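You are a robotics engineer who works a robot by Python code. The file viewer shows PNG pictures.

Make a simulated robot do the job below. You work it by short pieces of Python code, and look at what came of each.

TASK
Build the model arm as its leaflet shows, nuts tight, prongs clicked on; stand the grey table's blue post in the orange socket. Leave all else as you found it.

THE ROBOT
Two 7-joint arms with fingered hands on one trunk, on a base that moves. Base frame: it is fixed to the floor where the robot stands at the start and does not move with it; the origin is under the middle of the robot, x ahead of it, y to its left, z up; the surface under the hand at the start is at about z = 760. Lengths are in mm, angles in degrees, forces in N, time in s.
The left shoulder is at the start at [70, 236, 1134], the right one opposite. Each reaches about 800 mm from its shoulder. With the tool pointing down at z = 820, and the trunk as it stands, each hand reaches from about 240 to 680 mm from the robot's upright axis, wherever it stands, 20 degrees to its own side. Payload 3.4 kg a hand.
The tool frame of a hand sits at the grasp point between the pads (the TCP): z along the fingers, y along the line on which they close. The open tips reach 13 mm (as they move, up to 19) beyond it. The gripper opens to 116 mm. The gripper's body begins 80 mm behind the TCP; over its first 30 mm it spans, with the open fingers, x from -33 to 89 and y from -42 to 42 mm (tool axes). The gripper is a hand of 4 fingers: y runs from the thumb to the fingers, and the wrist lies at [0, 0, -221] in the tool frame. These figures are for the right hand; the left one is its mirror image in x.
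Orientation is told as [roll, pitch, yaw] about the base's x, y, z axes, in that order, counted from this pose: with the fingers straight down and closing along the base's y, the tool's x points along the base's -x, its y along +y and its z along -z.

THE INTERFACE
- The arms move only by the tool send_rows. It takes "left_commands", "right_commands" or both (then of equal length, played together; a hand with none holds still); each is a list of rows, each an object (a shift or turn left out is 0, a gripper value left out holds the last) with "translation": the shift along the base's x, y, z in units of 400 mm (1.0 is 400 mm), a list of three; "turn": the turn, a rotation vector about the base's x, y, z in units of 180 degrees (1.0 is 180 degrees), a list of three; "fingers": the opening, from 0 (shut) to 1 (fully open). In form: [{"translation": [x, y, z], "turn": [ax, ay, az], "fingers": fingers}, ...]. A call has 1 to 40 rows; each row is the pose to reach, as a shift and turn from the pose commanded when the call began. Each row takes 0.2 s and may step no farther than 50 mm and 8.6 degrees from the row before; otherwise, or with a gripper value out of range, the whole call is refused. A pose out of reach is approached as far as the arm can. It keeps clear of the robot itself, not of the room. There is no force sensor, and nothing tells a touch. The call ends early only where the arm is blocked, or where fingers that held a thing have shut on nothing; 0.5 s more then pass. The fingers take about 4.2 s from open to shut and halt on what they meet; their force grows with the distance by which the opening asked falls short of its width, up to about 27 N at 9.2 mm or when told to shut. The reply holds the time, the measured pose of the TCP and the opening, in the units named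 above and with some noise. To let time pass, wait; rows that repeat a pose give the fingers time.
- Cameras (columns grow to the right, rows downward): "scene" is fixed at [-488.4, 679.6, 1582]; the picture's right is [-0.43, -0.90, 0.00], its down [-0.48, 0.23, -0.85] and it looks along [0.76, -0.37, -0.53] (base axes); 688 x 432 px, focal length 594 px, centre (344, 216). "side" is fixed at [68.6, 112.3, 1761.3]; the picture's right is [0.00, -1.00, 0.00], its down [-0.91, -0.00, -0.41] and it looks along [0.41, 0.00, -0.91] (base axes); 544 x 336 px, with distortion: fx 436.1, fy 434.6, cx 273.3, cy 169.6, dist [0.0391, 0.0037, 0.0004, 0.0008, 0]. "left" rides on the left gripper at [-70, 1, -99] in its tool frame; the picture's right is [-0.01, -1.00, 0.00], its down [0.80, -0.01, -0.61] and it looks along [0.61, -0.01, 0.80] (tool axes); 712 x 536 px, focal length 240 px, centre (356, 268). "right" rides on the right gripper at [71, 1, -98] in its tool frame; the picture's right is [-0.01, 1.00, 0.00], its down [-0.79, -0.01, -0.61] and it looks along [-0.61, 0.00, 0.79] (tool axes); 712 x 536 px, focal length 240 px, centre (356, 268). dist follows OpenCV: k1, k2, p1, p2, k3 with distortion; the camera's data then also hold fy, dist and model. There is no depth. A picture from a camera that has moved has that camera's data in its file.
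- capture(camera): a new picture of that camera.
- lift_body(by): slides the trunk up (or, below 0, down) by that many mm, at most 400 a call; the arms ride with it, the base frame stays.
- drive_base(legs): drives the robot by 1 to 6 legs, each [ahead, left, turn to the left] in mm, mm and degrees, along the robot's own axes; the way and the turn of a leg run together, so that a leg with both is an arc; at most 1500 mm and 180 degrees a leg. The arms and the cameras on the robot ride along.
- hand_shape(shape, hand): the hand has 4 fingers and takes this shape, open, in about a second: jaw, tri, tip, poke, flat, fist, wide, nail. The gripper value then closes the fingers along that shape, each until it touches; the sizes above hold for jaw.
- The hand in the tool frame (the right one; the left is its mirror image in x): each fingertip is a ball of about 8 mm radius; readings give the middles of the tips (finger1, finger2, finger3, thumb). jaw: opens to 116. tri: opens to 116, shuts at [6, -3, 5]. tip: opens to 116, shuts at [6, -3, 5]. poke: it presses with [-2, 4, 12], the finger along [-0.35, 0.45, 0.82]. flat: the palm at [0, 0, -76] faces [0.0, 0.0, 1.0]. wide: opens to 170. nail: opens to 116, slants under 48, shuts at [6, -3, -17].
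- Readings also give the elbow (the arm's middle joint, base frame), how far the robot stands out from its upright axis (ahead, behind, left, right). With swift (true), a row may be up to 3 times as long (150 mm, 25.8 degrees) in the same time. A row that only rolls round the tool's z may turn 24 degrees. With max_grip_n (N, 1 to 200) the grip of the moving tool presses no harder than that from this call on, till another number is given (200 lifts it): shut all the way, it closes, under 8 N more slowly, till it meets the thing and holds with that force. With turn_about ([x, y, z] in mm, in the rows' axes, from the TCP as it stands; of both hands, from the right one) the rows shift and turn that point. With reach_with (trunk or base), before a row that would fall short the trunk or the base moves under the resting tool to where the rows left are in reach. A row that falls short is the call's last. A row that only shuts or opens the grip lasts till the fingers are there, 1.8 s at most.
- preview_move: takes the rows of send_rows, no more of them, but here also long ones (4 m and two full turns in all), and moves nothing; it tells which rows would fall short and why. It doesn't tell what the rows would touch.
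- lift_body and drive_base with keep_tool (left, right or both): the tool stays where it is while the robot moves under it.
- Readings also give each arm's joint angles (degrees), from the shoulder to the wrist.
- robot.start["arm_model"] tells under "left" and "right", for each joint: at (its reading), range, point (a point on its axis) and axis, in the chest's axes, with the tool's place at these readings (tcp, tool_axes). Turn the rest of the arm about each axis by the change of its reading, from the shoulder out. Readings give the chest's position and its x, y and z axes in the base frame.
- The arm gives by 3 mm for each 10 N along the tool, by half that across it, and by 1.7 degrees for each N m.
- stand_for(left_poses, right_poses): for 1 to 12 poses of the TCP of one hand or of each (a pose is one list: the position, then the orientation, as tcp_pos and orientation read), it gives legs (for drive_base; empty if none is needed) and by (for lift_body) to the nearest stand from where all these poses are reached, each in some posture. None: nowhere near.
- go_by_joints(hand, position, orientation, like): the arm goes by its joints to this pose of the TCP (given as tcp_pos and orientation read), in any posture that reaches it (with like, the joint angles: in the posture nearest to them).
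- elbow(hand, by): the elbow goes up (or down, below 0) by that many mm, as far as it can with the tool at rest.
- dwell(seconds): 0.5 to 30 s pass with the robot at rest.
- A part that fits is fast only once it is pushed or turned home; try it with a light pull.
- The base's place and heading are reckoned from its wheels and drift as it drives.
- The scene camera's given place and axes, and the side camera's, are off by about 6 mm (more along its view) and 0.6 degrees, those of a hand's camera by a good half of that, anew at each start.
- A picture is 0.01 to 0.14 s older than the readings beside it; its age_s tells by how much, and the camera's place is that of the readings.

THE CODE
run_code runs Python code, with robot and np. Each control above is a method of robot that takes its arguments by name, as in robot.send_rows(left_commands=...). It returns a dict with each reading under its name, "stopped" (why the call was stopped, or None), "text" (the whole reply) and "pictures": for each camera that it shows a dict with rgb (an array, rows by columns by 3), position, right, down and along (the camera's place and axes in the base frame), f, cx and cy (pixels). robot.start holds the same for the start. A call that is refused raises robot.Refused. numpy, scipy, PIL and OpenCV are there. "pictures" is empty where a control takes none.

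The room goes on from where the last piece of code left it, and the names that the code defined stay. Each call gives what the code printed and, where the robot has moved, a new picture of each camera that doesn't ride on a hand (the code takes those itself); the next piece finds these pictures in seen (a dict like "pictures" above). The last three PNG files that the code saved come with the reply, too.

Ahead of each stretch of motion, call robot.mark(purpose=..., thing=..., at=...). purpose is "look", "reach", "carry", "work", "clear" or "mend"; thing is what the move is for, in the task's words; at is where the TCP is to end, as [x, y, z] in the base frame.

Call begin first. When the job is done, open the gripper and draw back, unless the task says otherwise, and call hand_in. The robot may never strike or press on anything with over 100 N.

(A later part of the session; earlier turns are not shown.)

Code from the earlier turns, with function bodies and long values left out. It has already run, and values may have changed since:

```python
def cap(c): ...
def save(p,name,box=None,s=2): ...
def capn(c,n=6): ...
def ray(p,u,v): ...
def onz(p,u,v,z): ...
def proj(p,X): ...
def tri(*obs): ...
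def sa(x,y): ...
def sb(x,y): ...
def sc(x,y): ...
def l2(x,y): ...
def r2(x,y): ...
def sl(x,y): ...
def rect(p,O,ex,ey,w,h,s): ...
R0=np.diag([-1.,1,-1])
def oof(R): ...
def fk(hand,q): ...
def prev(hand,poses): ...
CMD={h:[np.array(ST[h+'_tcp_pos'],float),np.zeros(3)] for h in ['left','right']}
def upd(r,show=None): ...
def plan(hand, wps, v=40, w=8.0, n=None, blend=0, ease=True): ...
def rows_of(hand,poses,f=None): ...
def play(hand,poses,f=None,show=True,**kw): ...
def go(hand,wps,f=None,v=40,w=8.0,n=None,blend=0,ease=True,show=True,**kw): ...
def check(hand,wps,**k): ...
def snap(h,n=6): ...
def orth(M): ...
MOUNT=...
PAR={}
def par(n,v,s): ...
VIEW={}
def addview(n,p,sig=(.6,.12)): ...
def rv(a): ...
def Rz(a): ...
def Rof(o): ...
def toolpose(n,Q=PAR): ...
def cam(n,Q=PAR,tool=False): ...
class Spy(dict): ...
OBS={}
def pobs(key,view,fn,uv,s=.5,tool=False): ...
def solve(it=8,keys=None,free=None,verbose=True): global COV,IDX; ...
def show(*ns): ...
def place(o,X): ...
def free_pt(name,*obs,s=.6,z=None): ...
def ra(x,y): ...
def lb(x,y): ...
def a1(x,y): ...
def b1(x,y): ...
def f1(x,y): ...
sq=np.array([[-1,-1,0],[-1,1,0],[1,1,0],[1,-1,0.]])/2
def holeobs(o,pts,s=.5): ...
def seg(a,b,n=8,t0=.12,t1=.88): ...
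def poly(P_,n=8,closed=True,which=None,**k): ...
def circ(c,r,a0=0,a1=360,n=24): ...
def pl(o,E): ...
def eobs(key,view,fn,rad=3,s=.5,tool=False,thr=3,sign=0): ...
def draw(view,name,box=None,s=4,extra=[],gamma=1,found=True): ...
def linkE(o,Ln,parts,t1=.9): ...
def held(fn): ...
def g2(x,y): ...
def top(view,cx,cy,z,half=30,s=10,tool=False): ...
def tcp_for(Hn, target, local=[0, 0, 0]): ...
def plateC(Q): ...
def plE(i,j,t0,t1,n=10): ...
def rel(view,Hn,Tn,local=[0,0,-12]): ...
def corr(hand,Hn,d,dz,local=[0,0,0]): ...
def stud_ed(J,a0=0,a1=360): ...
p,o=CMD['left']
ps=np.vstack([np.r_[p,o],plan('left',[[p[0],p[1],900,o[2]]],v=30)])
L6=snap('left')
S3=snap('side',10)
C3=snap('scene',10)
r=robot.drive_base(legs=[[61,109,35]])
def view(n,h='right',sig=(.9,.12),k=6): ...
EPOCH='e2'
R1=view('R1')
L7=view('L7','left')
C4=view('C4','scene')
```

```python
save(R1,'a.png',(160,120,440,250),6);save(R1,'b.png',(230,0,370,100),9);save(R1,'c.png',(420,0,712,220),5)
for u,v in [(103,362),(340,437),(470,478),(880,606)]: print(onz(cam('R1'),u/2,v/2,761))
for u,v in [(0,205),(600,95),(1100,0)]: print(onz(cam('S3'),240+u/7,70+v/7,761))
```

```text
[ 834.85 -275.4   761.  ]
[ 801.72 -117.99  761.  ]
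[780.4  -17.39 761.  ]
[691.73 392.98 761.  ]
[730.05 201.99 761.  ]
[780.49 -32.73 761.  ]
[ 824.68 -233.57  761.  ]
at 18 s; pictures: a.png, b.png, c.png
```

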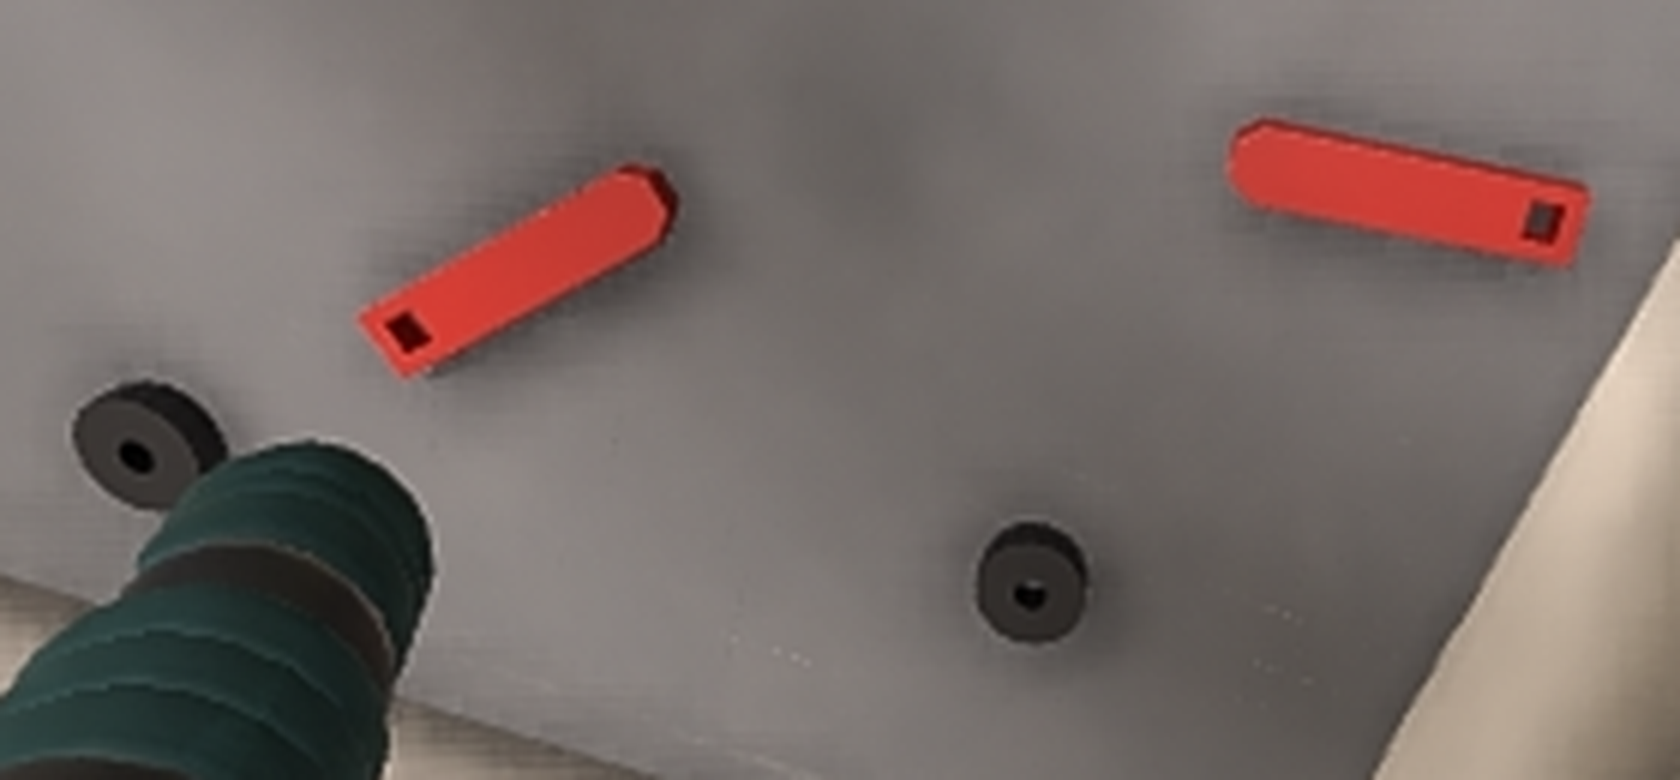

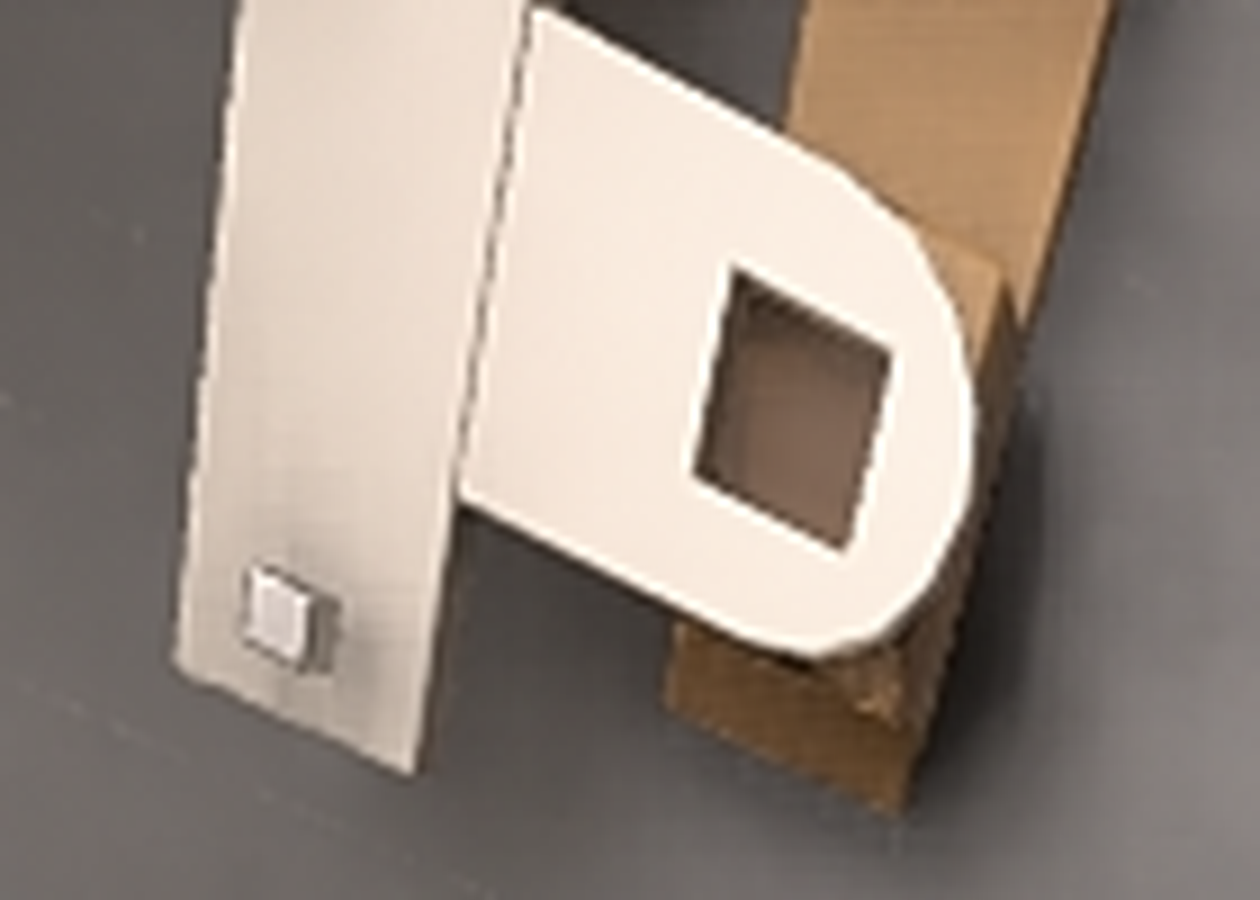

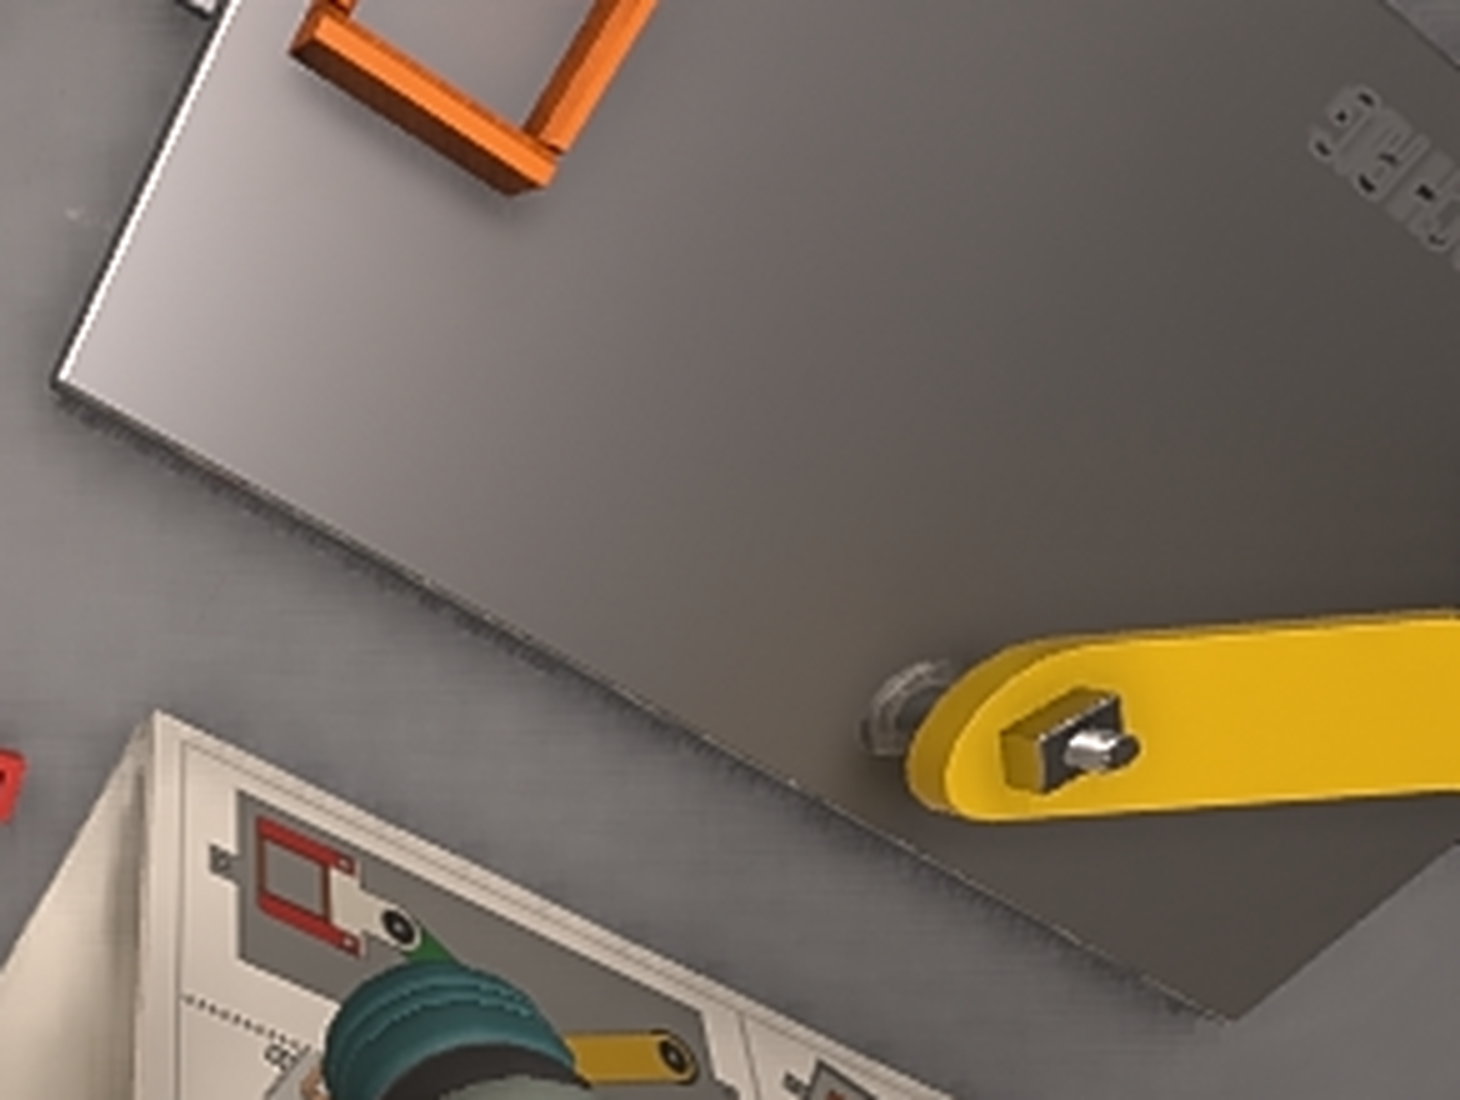

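```python
def ca(x,y): return (R1,160+x/6,120+y/6)
def cb(x,y): return (R1,230+x/9,y/9)
def cc(x,y): return (R1,420+x/5,y/5)
def s3(x,y): return (S3,240+x/7,70+y/7)
def c4(x,y): return (C4,330+x/5,10+y/5)
def addpt(name,*obs,s=.5):
    for p,u,v in obs: pobs(name,p['name'],lambda Q:Q[name][:3],[u,v],s)
addpt('nut2',ca(136,457),s3(787,157),c4(360,887));addpt('nut1',s3(1343,676))
free_pt('nut3',ca(1030,594),s3(261,369),c4(113,1055),s=.5)
addpt('pr1h',ca(1543,222),s3(122,722));free_pt('pr2h',ca(408,332),s3(677,310),c4(350,964),s=.5)
holeobs('wh',[cb(894,350),cb(844,553),cb(692,472),cb(734,264)],.5)
pobs('pc','R1',lambda Q:plateC(Q)[[0,2]],[cc(54,384)[1:],cc(1228,1022)[1:]],.7)
pobs('ystud','R1',lambda Q:place(Q['yelP'],[Q['Ly'][0],0,Q['studh'][0]]),cc(1121,751)[1:],.5)
pobs('ystud','L6',lambda Q:place(Q['yelP'],[Q['Ly'][0],0,Q['studh'][0]]),[200+611/4,20+1048/4],.5)
par('nuth',14,3)
OBS[('x','nutz')]=lambda Q:np.array([Q['nut%d'%i][2]-Q['ztab'][0]-Q['nuth'][0] for i in(1,2,3)])/.2
OBS[('x','yelPz')]=lambda Q:np.r_[Q['yelP'][:3]-Q['J1'][:3]-[0,0,12]]/.4
# open tips of the right hand
pobs('tips','R1',lambda Q:[[19,-66,5],[-19,-66,5],[-19,66,5],[19,66,5]],np.array([(421,424),(474,549),(961,549),(1018,421)])/2,1.2,True)
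solve()
eobs('p1','R1',plE(2,0,.05,.95,20),2);eobs('p2','R1',plE(0,1,.03,.35),2);eobs('p3','R1',plE(2,3,.03,.3),2)
eobs('y','R1',linkE('yelP','Ly','lr'),2)
solve()
show('e2','m_right','v_R1','nut1','nut2','nut3','nuth','ztab','zplate','pr1h','pr2h','wh','yelP','J1')
c=cam('R1');print('nut dia',np.linalg.norm(onz(c,*ca(977,594)[1:],775)-onz(c,*ca(1085,594)[1:],775)),'hole',np.linalg.norm(onz(c,*ca(1013,594)[1:],775)-onz(c,*ca(1047,594)[1:],775)))
r=robot.hand_shape(shape='tri',hand='right');upd(r,['right'])
```

```text
rms {('L1', 'yelhole'): 1.4, ('S', 'grnstud'): 1.5, ('L', 'tc'): 1.6, ('L2', 'grnhole'): 2.4, ('L3', 'peg'): 1.4, ('L4', 'stud'): 2.0}
rms {('L1', 'yelhole'): 1.4, ('S', 'yelstud'): 1.3, ('S', 'grnstud'): 1.5, ('L', 'tc'): 1.6, ('L2', 'grnhole'): 2.4, ('L3', 'peg'): 1.4, ('L4', 'stud'): 2.0, ('R1', 'p1'): 1.4}
e2 [ 0.54  0.63  0.15 -0.1   0.02  0.09] +- [1.21 1.3  1.01 0.13 0.13 0.18]
m_right [-7.62 -0.9   2.19  0.38  0.25 -0.05] +- [0.47 0.48 0.49 0.12 0.16 0.13]
v_R1 [ 538.7    76.07 1025.32   -0.04    0.04   34.7 ] +- [0.89 0.89 0.81 0.11 0.11 0.12]
nut1 [ 520.71 -279.48  773.2 ] +- [0.83 0.89 1.12]
nut2 [ 741.46 -100.81  773.18] +- [1.32 0.88 1.13]
nut3 [648.15 101.69 773.19] +- [1.07 0.89 1.13]
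nuth [12.65] +- [1.19]
ztab [760.54] +- [1.07]
zplate [768.74] +- [0.73]
pr1h [505.18 151.17 770.94] +- [0.59 0.73 1.17]
pr2h [674.56 -54.49 770.73] +- [2.04 1.19 2.96]
wh [483.34  -6.16 820.99 -77.66] +- [0.46 0.5  0.72 0.67]
yelP [262.81 456.13 805.68 -51.94   0.21  -0.49] +- [0.57 0.58 0.88 0.13 0.28 0.32]
J1 [262.92 455.59 793.67 -51.84] +- [0.57 0.57 0.89 0.69]
nut dia 28.30370327357008 hole 8.91049642978628
t 19.4 right pos [538.8, 76.4, 1024.7] ori [0.0, 0.0, 34.7] err [-0.1  0.2 -0.5] w 116.1
   tips [[18.5, 65.8, 5.2], [-18.5, 66.3, 5.2], [-18.8, -66.4, 5.0], [19.4, -65.5, 4.7]] q [70.1, 71.8, -46.3, 115.1, 95.1, -114.9, -47.9] elb [446.0, -185.9, 1118.5] chest [25.9, 117.6, 1134.5]
at 19 s; pictures: scene, side
```

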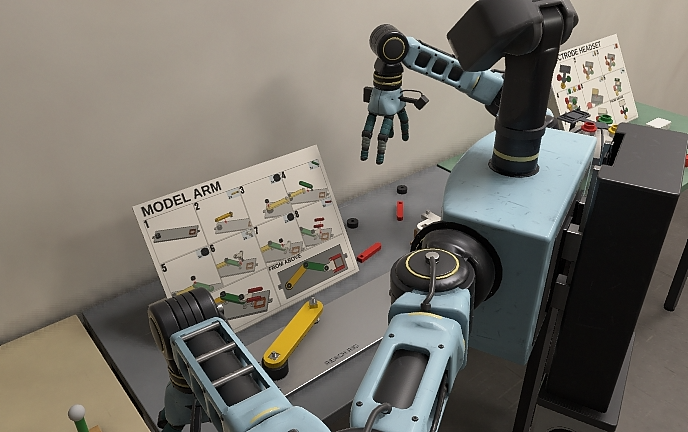

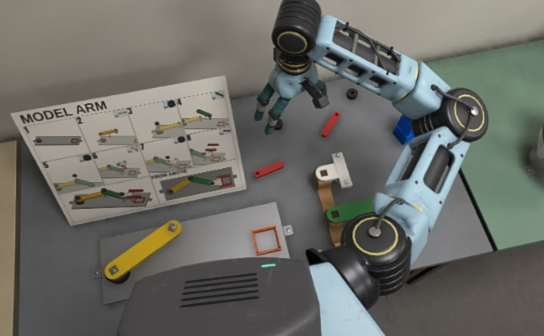

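```python
wp=[[715,-85,880,25],[730,-101,830,22]]
if check('right',wp,blend=30):
    robot.mark(purpose='reach',thing='first nut',at=[741,-101,775])
    go('right',wp,f=50,blend=30)
    R2=view('R2');save(R2,'a.png',None,2)
```

```text
10 rows: every row is in reach
t 22.5 right pos [731.3, -102.0, 830.8] ori [-0.2, 0.1, 21.9] err [ 1.3 -1.   0.8] w 49.9
   tips [[18.9, 33.1, 5.3], [-19.1, 34.1, 4.8], [-18.8, -32.8, 5.0], [18.6, -33.3, 3.9]] q [52.2, 71.3, -52.8, 62.2, 79.4, -85.6, -89.8] elb [437.1, -191.4, 1081.2] chest [26.2, 117.2, 1134.5]
at 23 s; pictures: scene, side, a.png
```

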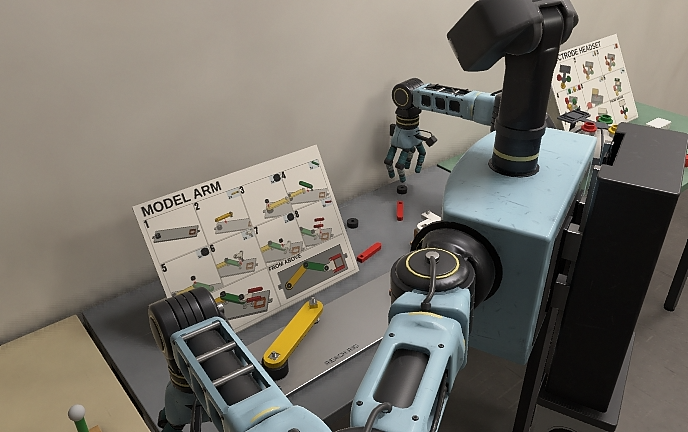

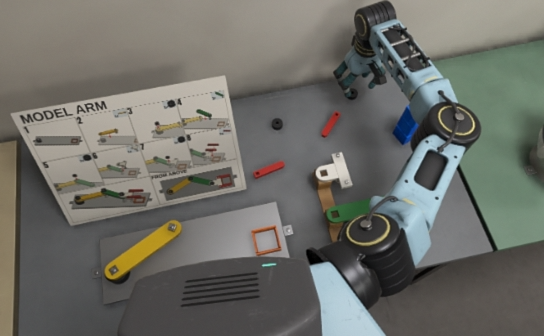

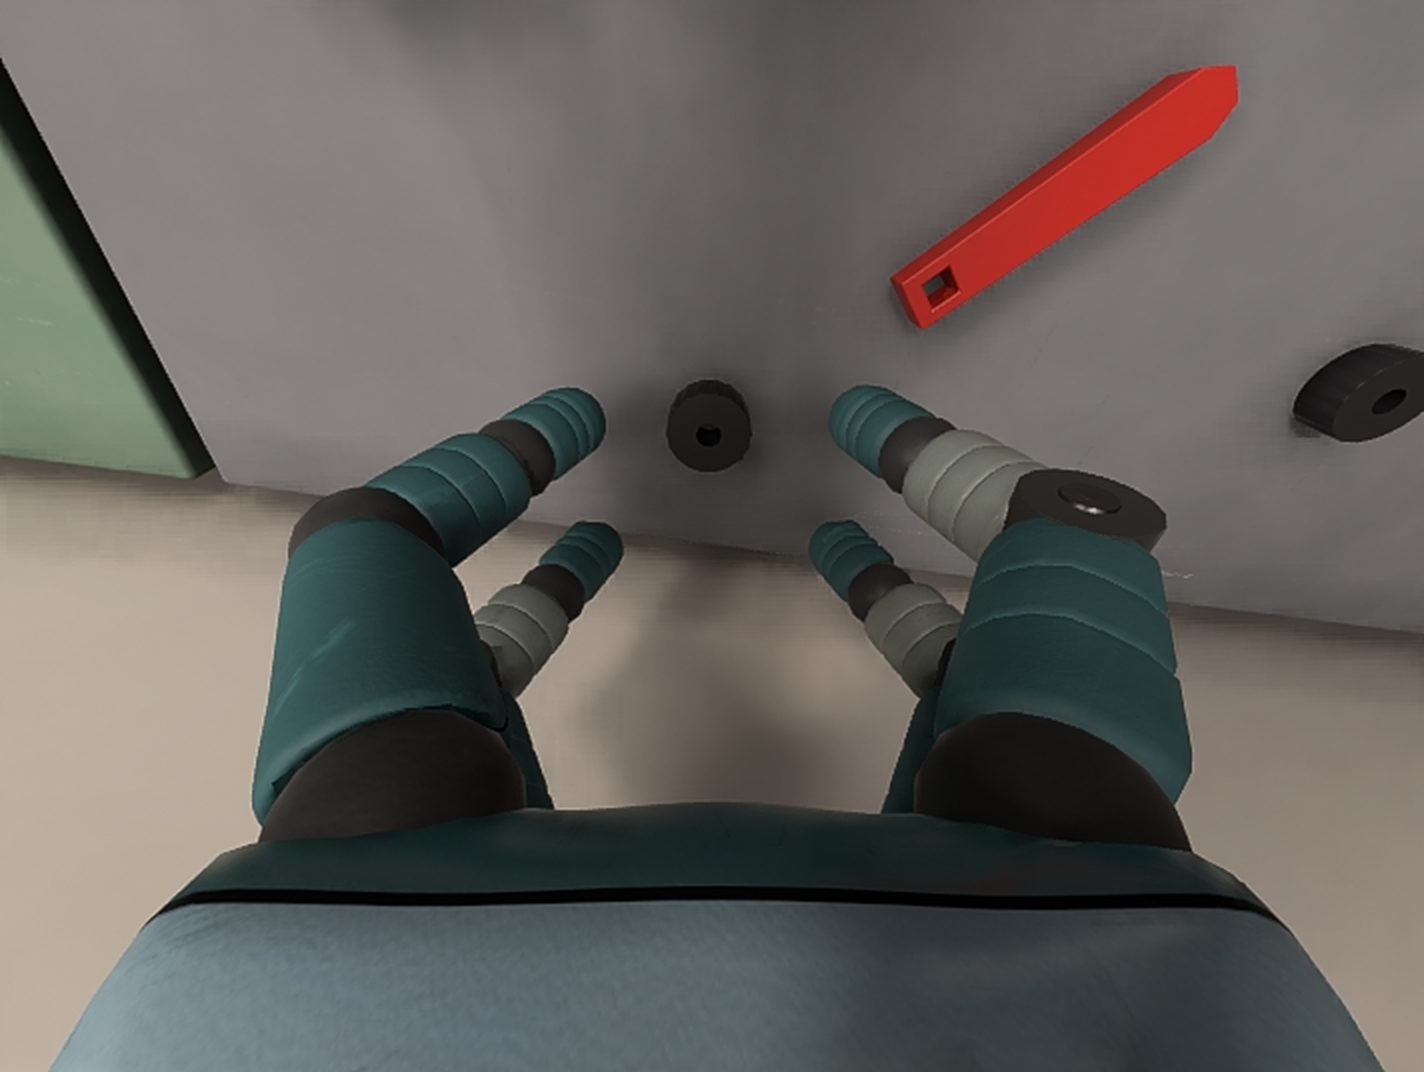

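```python
par('nutr',14,1);par('nuthr',4.4,1)
def camaz(view,X,tool=False):
    d=cam(view,PAR,tool)['position']-X[:3];return np.degrees(np.arctan2(d[1],d[0]))
def nutE(n,view,half=75):
    az=camaz(view,PAR[n])
    return lambda Q:np.concatenate([circ(Q[n][:3],Q['nutr'][0],az+180-half,az+180+half,14),circ(Q[n][:3]-[0,0,Q['nuth'][0]],Q['nutr'][0],az-half,az+half,14),circ(Q[n][:3],Q['nuthr'][0],az+60,az+300,10)])
par('pdm',[9,9,62,70,10,8],[1,2,4,4,2,1.5])  # prong: half width, back, side end, tip, thickness, hole
par('pr1',[505.2,151.2,771,-67],[3,3,2,5]);par('pr2',[674.5,-54.5,771,150],[4,4,2,6])
OBS[('x','prz')]=lambda Q:np.r_[[(Q[n][2]-Q['ztab'][0]-Q['pdm'][4])/.2 for n in('pr1','pr2')],(Q['pr1'][:3]-Q['pr1h'])/.2,(Q['pr2'][:3]-Q['pr2h'])/.2]
def prE(n,parts):
    def fn(Q):
        w,b,e,t,th,h=Q['pdm'];E=[]
        if 'h' in parts:E.append(poly(sq*h,4,t0=.2,t1=.8))
        if 'l' in parts:E.append(seg([-b,w,0],[e,w,0],10,.05,.9))
        if 'r' in parts:E.append(seg([-b,-w,0],[e,-w,0],10,.05,.9))
        if 'L' in parts:E.append(seg([-b,w,-th],[e,w,-th],10,.05,.9))
        if 'R' in parts:E.append(seg([-b,-w,-th],[e,-w,-th],10,.05,.9))
        if 'b' in parts:E.append(seg([-b,-w,0],[-b,w,0],5))
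        return pl(Q[n],np.concatenate(E))
    return fn
addpt('nut2',(R2,708/2,435/2));addpt('nut3',(R2,1389/2,401/2));addpt('pr2h',(R2,940/2,288/2))
solve(verbose=False)
for rad in(3,1.5):
    eobs('n2','R2',nutE('nut2','R2'),rad);eobs('n3','R2',nutE('nut3','R2'),rad);eobs('n3','R1',nutE('nut3','R1'),rad)
    eobs('pr2','R1',prE('pr2','hlrb'),rad);eobs('pr1','R1',prE('pr1','hlb'),rad)
    solve(verbose=False)
for rad in(3,1.5):
    eobs('pr2','R2',prE('pr2','hlrLb'),rad);solve()
show('e2','m_right','v_R2','nut2','nutr','nuthr','nuth','ztab','pdm','pr1','pr2')
def ballpts(view,c,r=8,n=24):
    o=cam(view,PAR,True)['position'];d=np.array(c,float)-o;d/=np.linalg.norm(d);a=np.cross(d,[0,1,0]);a/=np.linalg.norm(a);b=np.cross(d,a)
    t=np.linspace(0,2*np.pi,n,endpoint=False)[:,None];return c+r*(a*np.cos(t)+b*np.sin(t))
draw('R2','a.png',(240,110,500,310),6,gamma=.7,extra=[(ballpts('R2',np.array(c)),True) for c in [[19,33,5],[-19,33,5],[19,-33,5],[-19,-33,5]]])
```

```text
rms {('L1', 'yelhole'): 1.4, ('S', 'yelstud'): 1.3, ('S', 'grnstud'): 1.5, ('L', 'tc'): 1.6, ('L2', 'grnhole'): 2.4, ('L3', 'peg'): 1.4, ('L4', 'stud'): 2.0, ('R1', 'p1'): 1.4}
rms {('L1', 'yelhole'): 1.4, ('S', 'yelstud'): 1.3, ('S', 'grnstud'): 1.5, ('L', 'tc'): 1.6, ('L2', 'grnhole'): 2.4, ('L3', 'peg'): 1.4, ('L4', 'stud'): 2.0, ('R1', 'p1'): 1.4}
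e2 [ 0.37  0.15 -0.14 -0.07  0.03  0.06] +- [0.98 1.15 0.91 0.12 0.12 0.15]
m_right [-7.56 -1.07  2.34  0.34  0.19 -0.1 ] +- [0.45 0.44 0.48 0.11 0.14 0.12]
v_R2 [ 730.87 -102.02  830.43   -0.1     0.07   21.97] +- [0.75 0.75 0.71 0.1  0.12 0.1 ]
nut2 [ 740.81 -100.62  774.02] +- [0.98 0.76 0.77]
nutr [14.43] +- [0.1]
nuthr [4.21] +- [0.08]
nuth [13.76] +- [0.2]
ztab [760.26] +- [0.74]
pdm [ 7.96  8.78 61.95 70.   10.78  8.16] +- [0.07 0.13 4.   4.   0.31 0.12]
pr1 [504.98 151.2  771.05 -66.21] +- [0.47 0.57 0.74 0.44]
pr2 [673.88 -54.18 771.11 148.71] +- [0.75 0.66 0.73 0.17]
at 23 s; pictures: a.png
```

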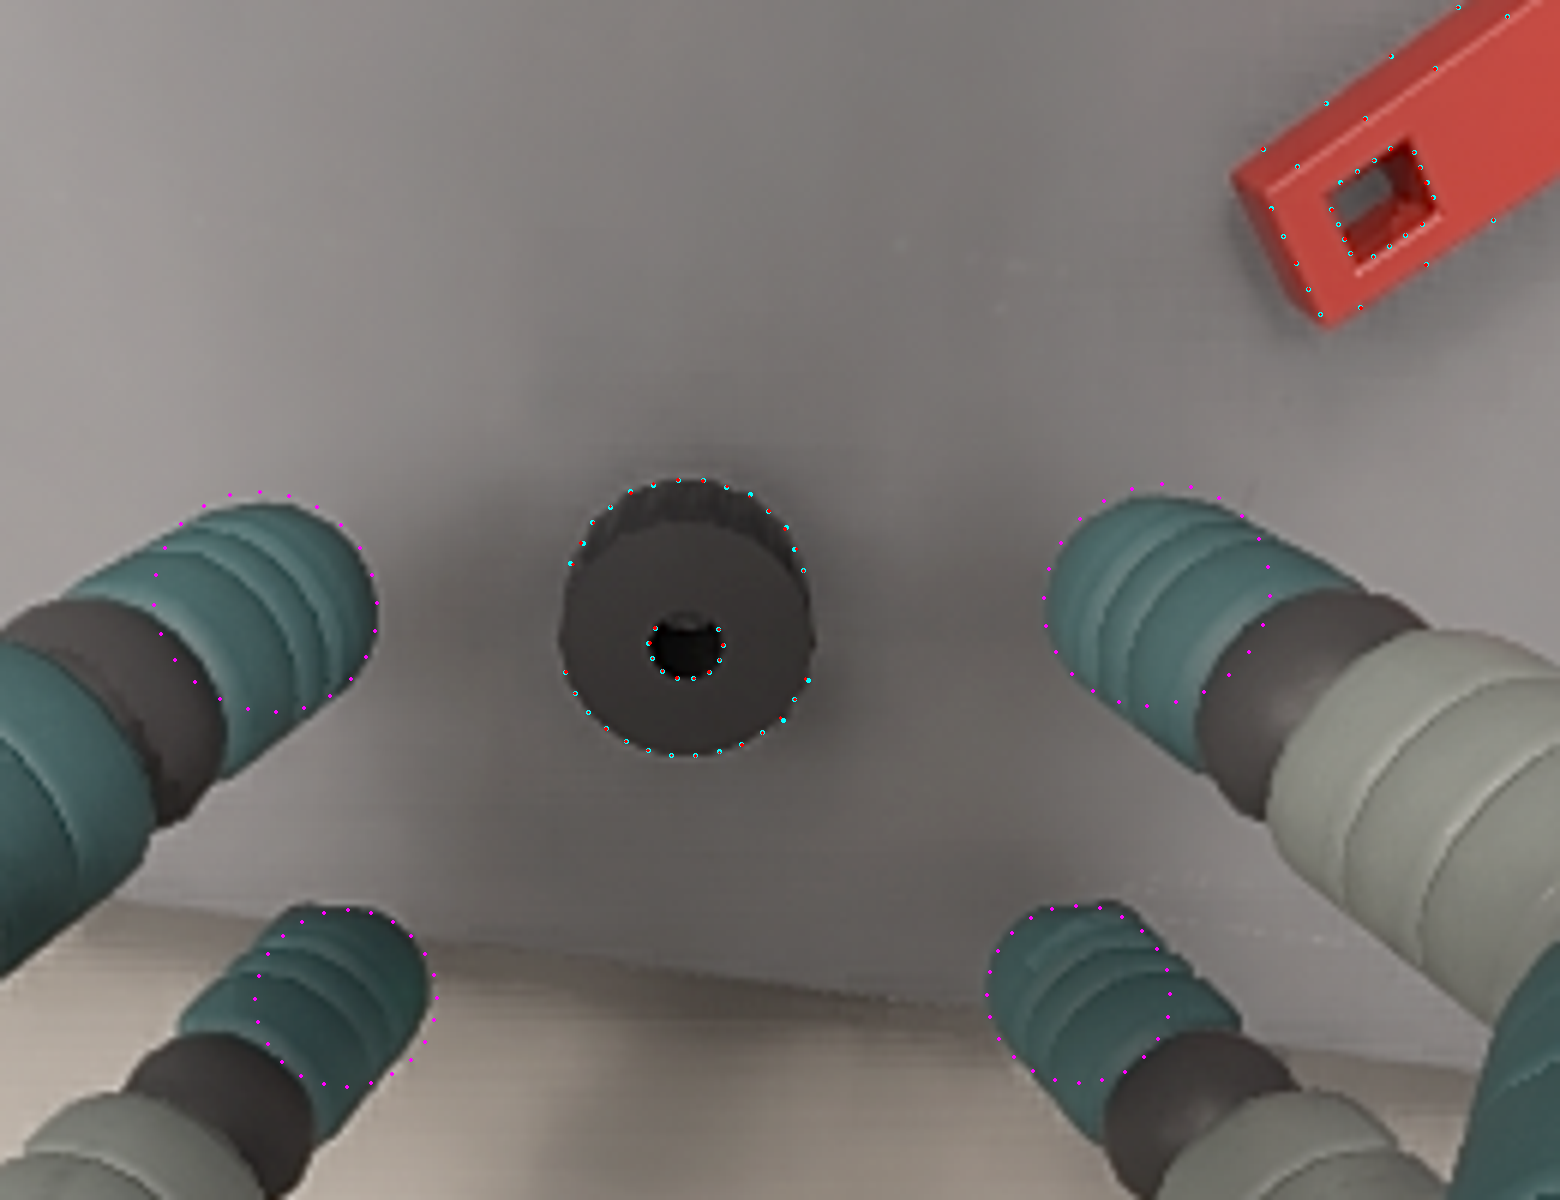

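```python
def truepose(n):
    tp,Rt=toolpose(n);e=PAR[VIEW[n]['epoch']];Re=rv(e[3:]);c0=np.array([350,200,780.])
    return Re@(tp-c0)+c0+e[:3],Re@Rt,PAR['v_'+n][5]+e[5]
def rel(view,Hn,T,local=[0,0,0]):
    tp,Rt,yaw=truepose(view);X=tp+Rt@R0@place(PAR[Hn],local)[0];T=PAR[T] if isinstance(T,str) else np.array(T)
    return np.r_[T[:3]-X,(T[3]-yaw-PAR[Hn][3]+180)%360-180]
tg=np.r_[PAR['nut2'][:2],PAR['ztab'][0]+14.0]
t=CMD['right'][0]+tg-truepose('R2')[0];print(t)
wp=[[t[0],t[1],797,22],[t[0],t[1],t[2],22]]
if check('right',wp,v=18,blend=12):
    go('right',wp,f=24,v=18,blend=12)
    R3=view('R3')
    for rad in(5,3,1.5):
        eobs('n2','R3',nutE('nut2','R3',40),rad);eobs('pr2','R3',prE('pr2','hlrLb'),rad)
        solve(keys=[k for k in OBS if k[0]=='R3'],free=['v_R3'])
    print(tg-truepose('R3')[0])
    draw('R3','a.png',(240,0,660,340),4,gamma=.7)
```

```text
[ 739.25 -100.18  773.83]
5 rows: every row is in reach
t 24.1 right pos [739.4, -100.9, 774.0] ori [-0.2, 0.2, 21.9] err [ 0.15 -0.72  0.17] w 23.8
   tips [[19.5, 19.7, 4.9], [-19.4, 18.3, 4.4], [-18.8, -20.1, 4.7], [18.8, -19.9, 4.6]] q [51.3, 65.4, -57.0, 52.8, 79.5, -78.6, -93.3] elb [447.5, -167.2, 1061.2] chest [26.3, 117.3, 1135.0]
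rms {}
rms {}
rms {}
[ 1.63 -0.67 -1.12]
at 24 s; pictures: scene, side, a.png
```

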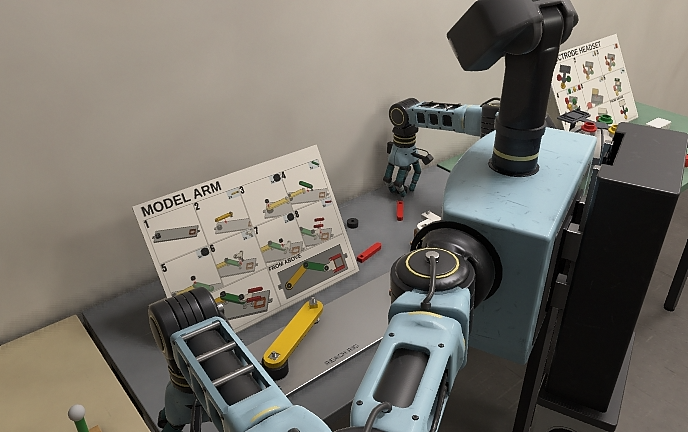

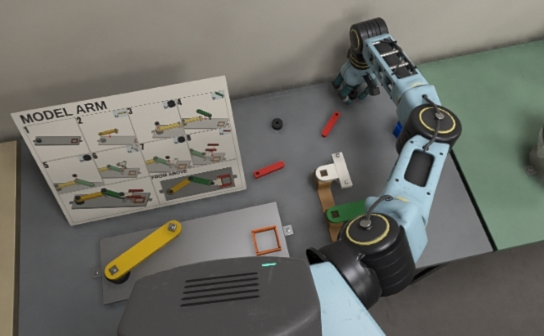

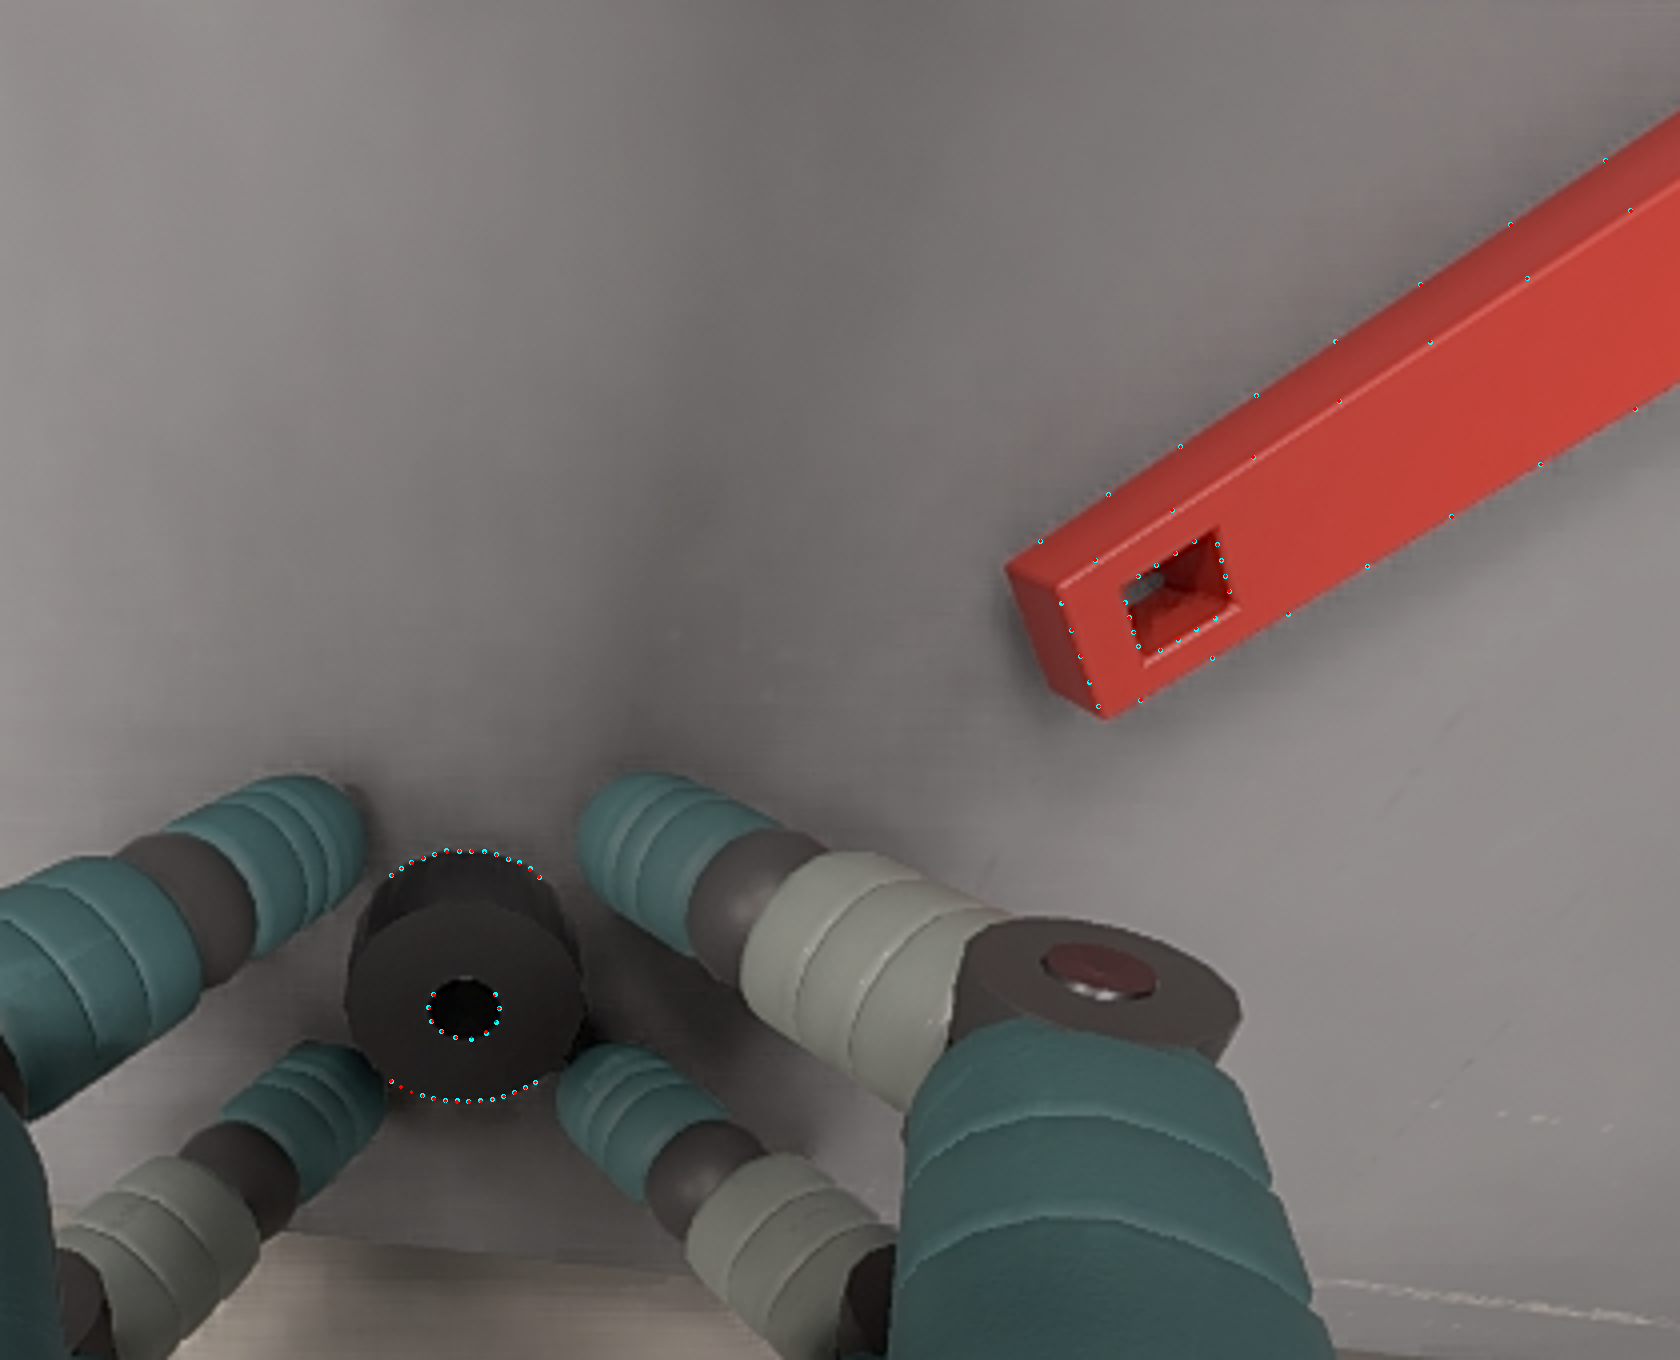

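```python
solve(verbose=False);d=np.r_[PAR['nut2'][:2],PAR['ztab'][0]+14.0]-truepose('R3')[0];print(d);show('m_right','ztab','nutr','nuth','pdm')
t=np.r_[CMD['right'][0]+d,CMD['right'][1]]
r=play('right',np.array([t,t]),[None,0],max_grip_n=12)
R4=view('R4')
par('nutH',[0,0,0,0],[3,3,.8,.001])
def nutH_E(half=35,n='nutH'):
    return held(lambda Q:np.concatenate([circ(Q[n][:3],Q['nutr'][0],-100,100,20),circ(Q[n][:3],Q['nuthr'][0],-120,120,12),circ(Q[n][:3],Q['nutr'][0],140,220,8)]))
for rad in(3,1.5):
    eobs('nH','R4',nutH_E(),rad,tool=True,thr=1.5);eobs('pr2','R4',prE('pr2','hlrLb'),rad+1)
    solve(keys=[k for k in OBS if k[0]=='R4'],free=['v_R4','nutH'])
show('nutH');print(truepose('R4')[0])
draw('R4','a.png',(270,170,450,330),7,gamma=.6)
```

```text
[ 1.64 -0.67 -1.23]
m_right [-7.52 -1.11  2.33  0.33  0.18 -0.1 ] +- [0.44 0.43 0.47 0.1  0.13 0.11]
ztab [760.02] +- [0.72]
nutr [14.44] +- [0.1]
nuth [13.81] +- [0.19]
pdm [ 7.95  8.84 61.96 70.   11.    8.16] +- [0.05 0.08 4.   4.   0.18 0.08]
t 26.0 right pos [741.2, -102.1, 774.1] ori [-0.2, 0.1, 21.9] err [ 0.31 -1.25  1.5 ] w 0.8
   tips [[19.2, 8.6, 4.5], [-18.9, 7.3, 4.1], [-19.6, -7.3, 4.0], [18.5, -5.5, 2.4]] q [51.7, 64.8, -57.0, 51.4, 79.3, -78.6, -94.1] elb [449.5, -166.0, 1062.8] chest [26.2, 117.4, 1134.9]
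rms {('R4', 'nH'): 1.6}
rms {}
nutH [ 0.37  0.1  -0.76  0.  ] +- [0.22 0.06 0.32 0.  ]
[ 741.21 -101.01  774.15]
at 26 s; pictures: scene, side, a.png
```

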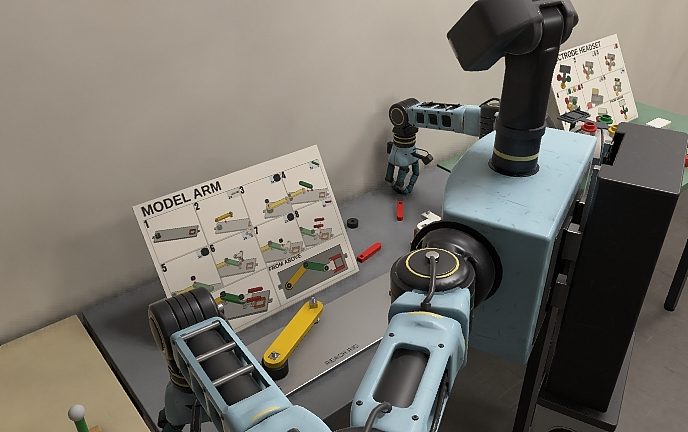

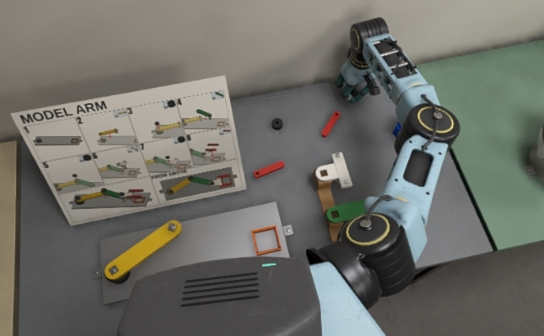

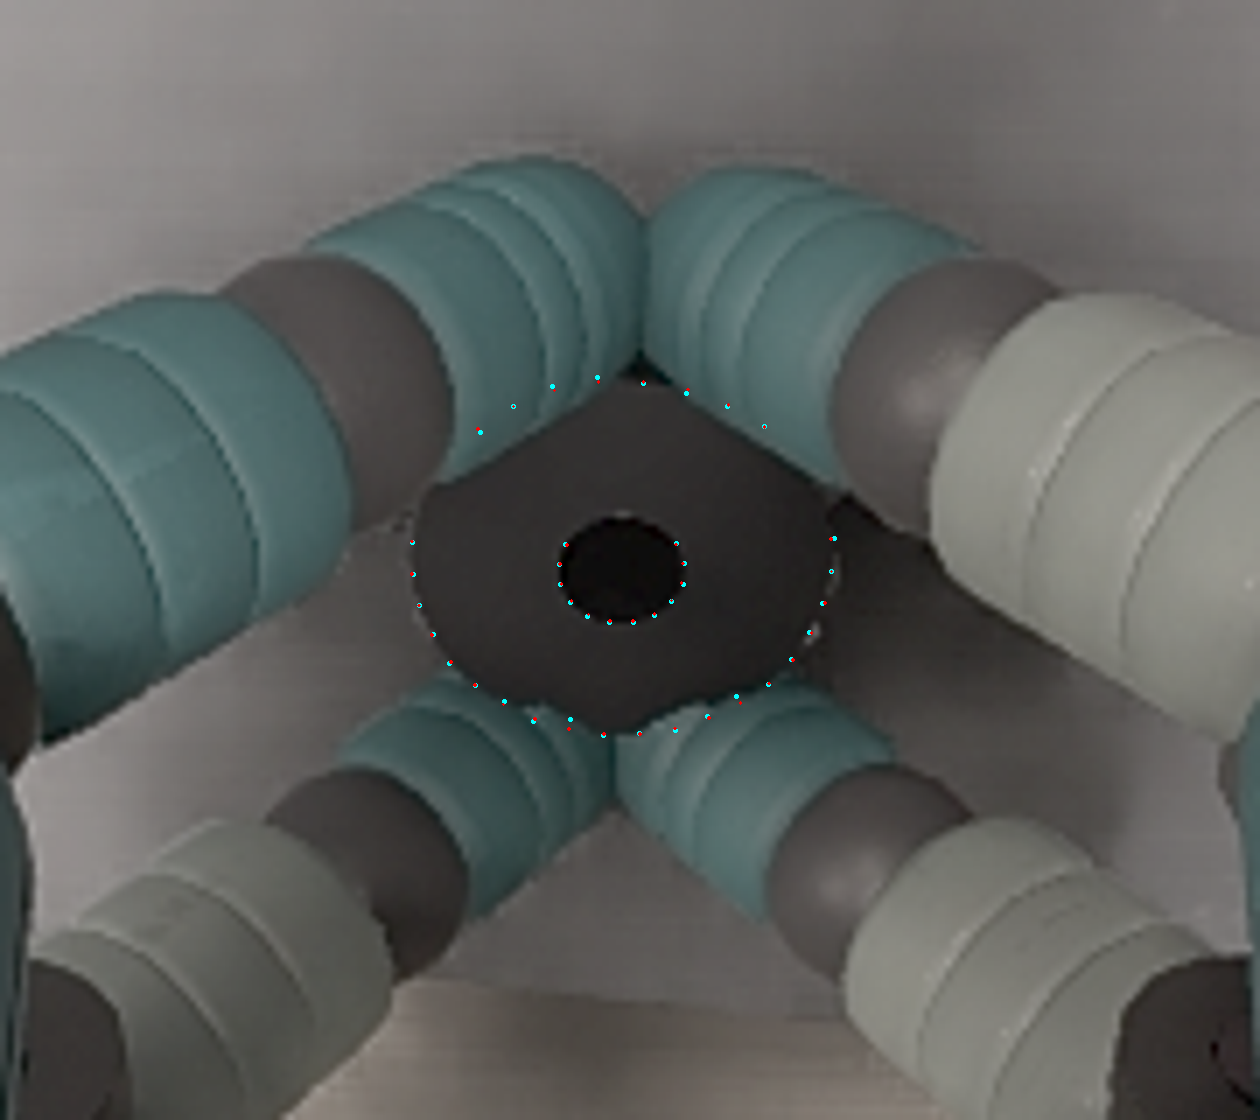

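```python
p=CMD['right'][0]
robot.mark(purpose='carry',thing='first nut',at=[263,456,828])
wp=[[p[0],p[1],815,22],[690,-70,850,35]]
go('right',wp,v=30,blend=25)
R5=view('R5',k=3)
eobs('nH','R5',nutH_E(),3,tool=True,thr=1.5);print(np.sqrt(np.mean(OBS[('R5','nH')](PAR)**2)));del OBS[('R5','nH')]
hold=R5['rgb'][255:270,345:370].mean();print(hold)
save(R5,'a.png',None,1.5)
if hold<60:
    wp=[[430,130,890,105],[290,400,885,180]]
    if check('right',wp,v=42,blend=80):
        go('right',wp,v=42,blend=80)
        R6=view('R6');save(R6,'b.png',None,2)
```

```text
t 27.5 right pos [687.0, -71.6, 852.1] ori [-0.1, 0.2, 34.8] err [-3.  -1.6  2.1] w 0.7
   tips [[19.2, 8.6, 4.5], [-19.3, 5.9, 4.4], [-19.6, -7.3, 4.0], [20.6, -4.9, 3.9]] q [50.1, 79.7, -54.1, 81.2, 83.8, -85.6, -90.5] elb [421.0, -218.9, 1103.1] chest [26.0, 117.3, 1134.9]
2.400846204986896
9.670222222222222
20 rows: every row is in reach
t 32.6 right pos [289.6, 398.8, 883.8] ori [-0.1, 0.1, 179.9] err [-0.4 -1.2 -1.2] w 0.7
   tips [[19.2, 8.6, 4.5], [-19.3, 5.9, 4.4], [-19.6, -7.3, 4.0], [20.6, -4.9, 3.9]] q [75.2, 2.7, -81.1, 92.8, 75.3, -98.4, -147.3] elb [426.1, 127.0, 1067.4] chest [26.0, 118.7, 1133.9]
at 33 s; pictures: scene, side, a.png, b.png
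```

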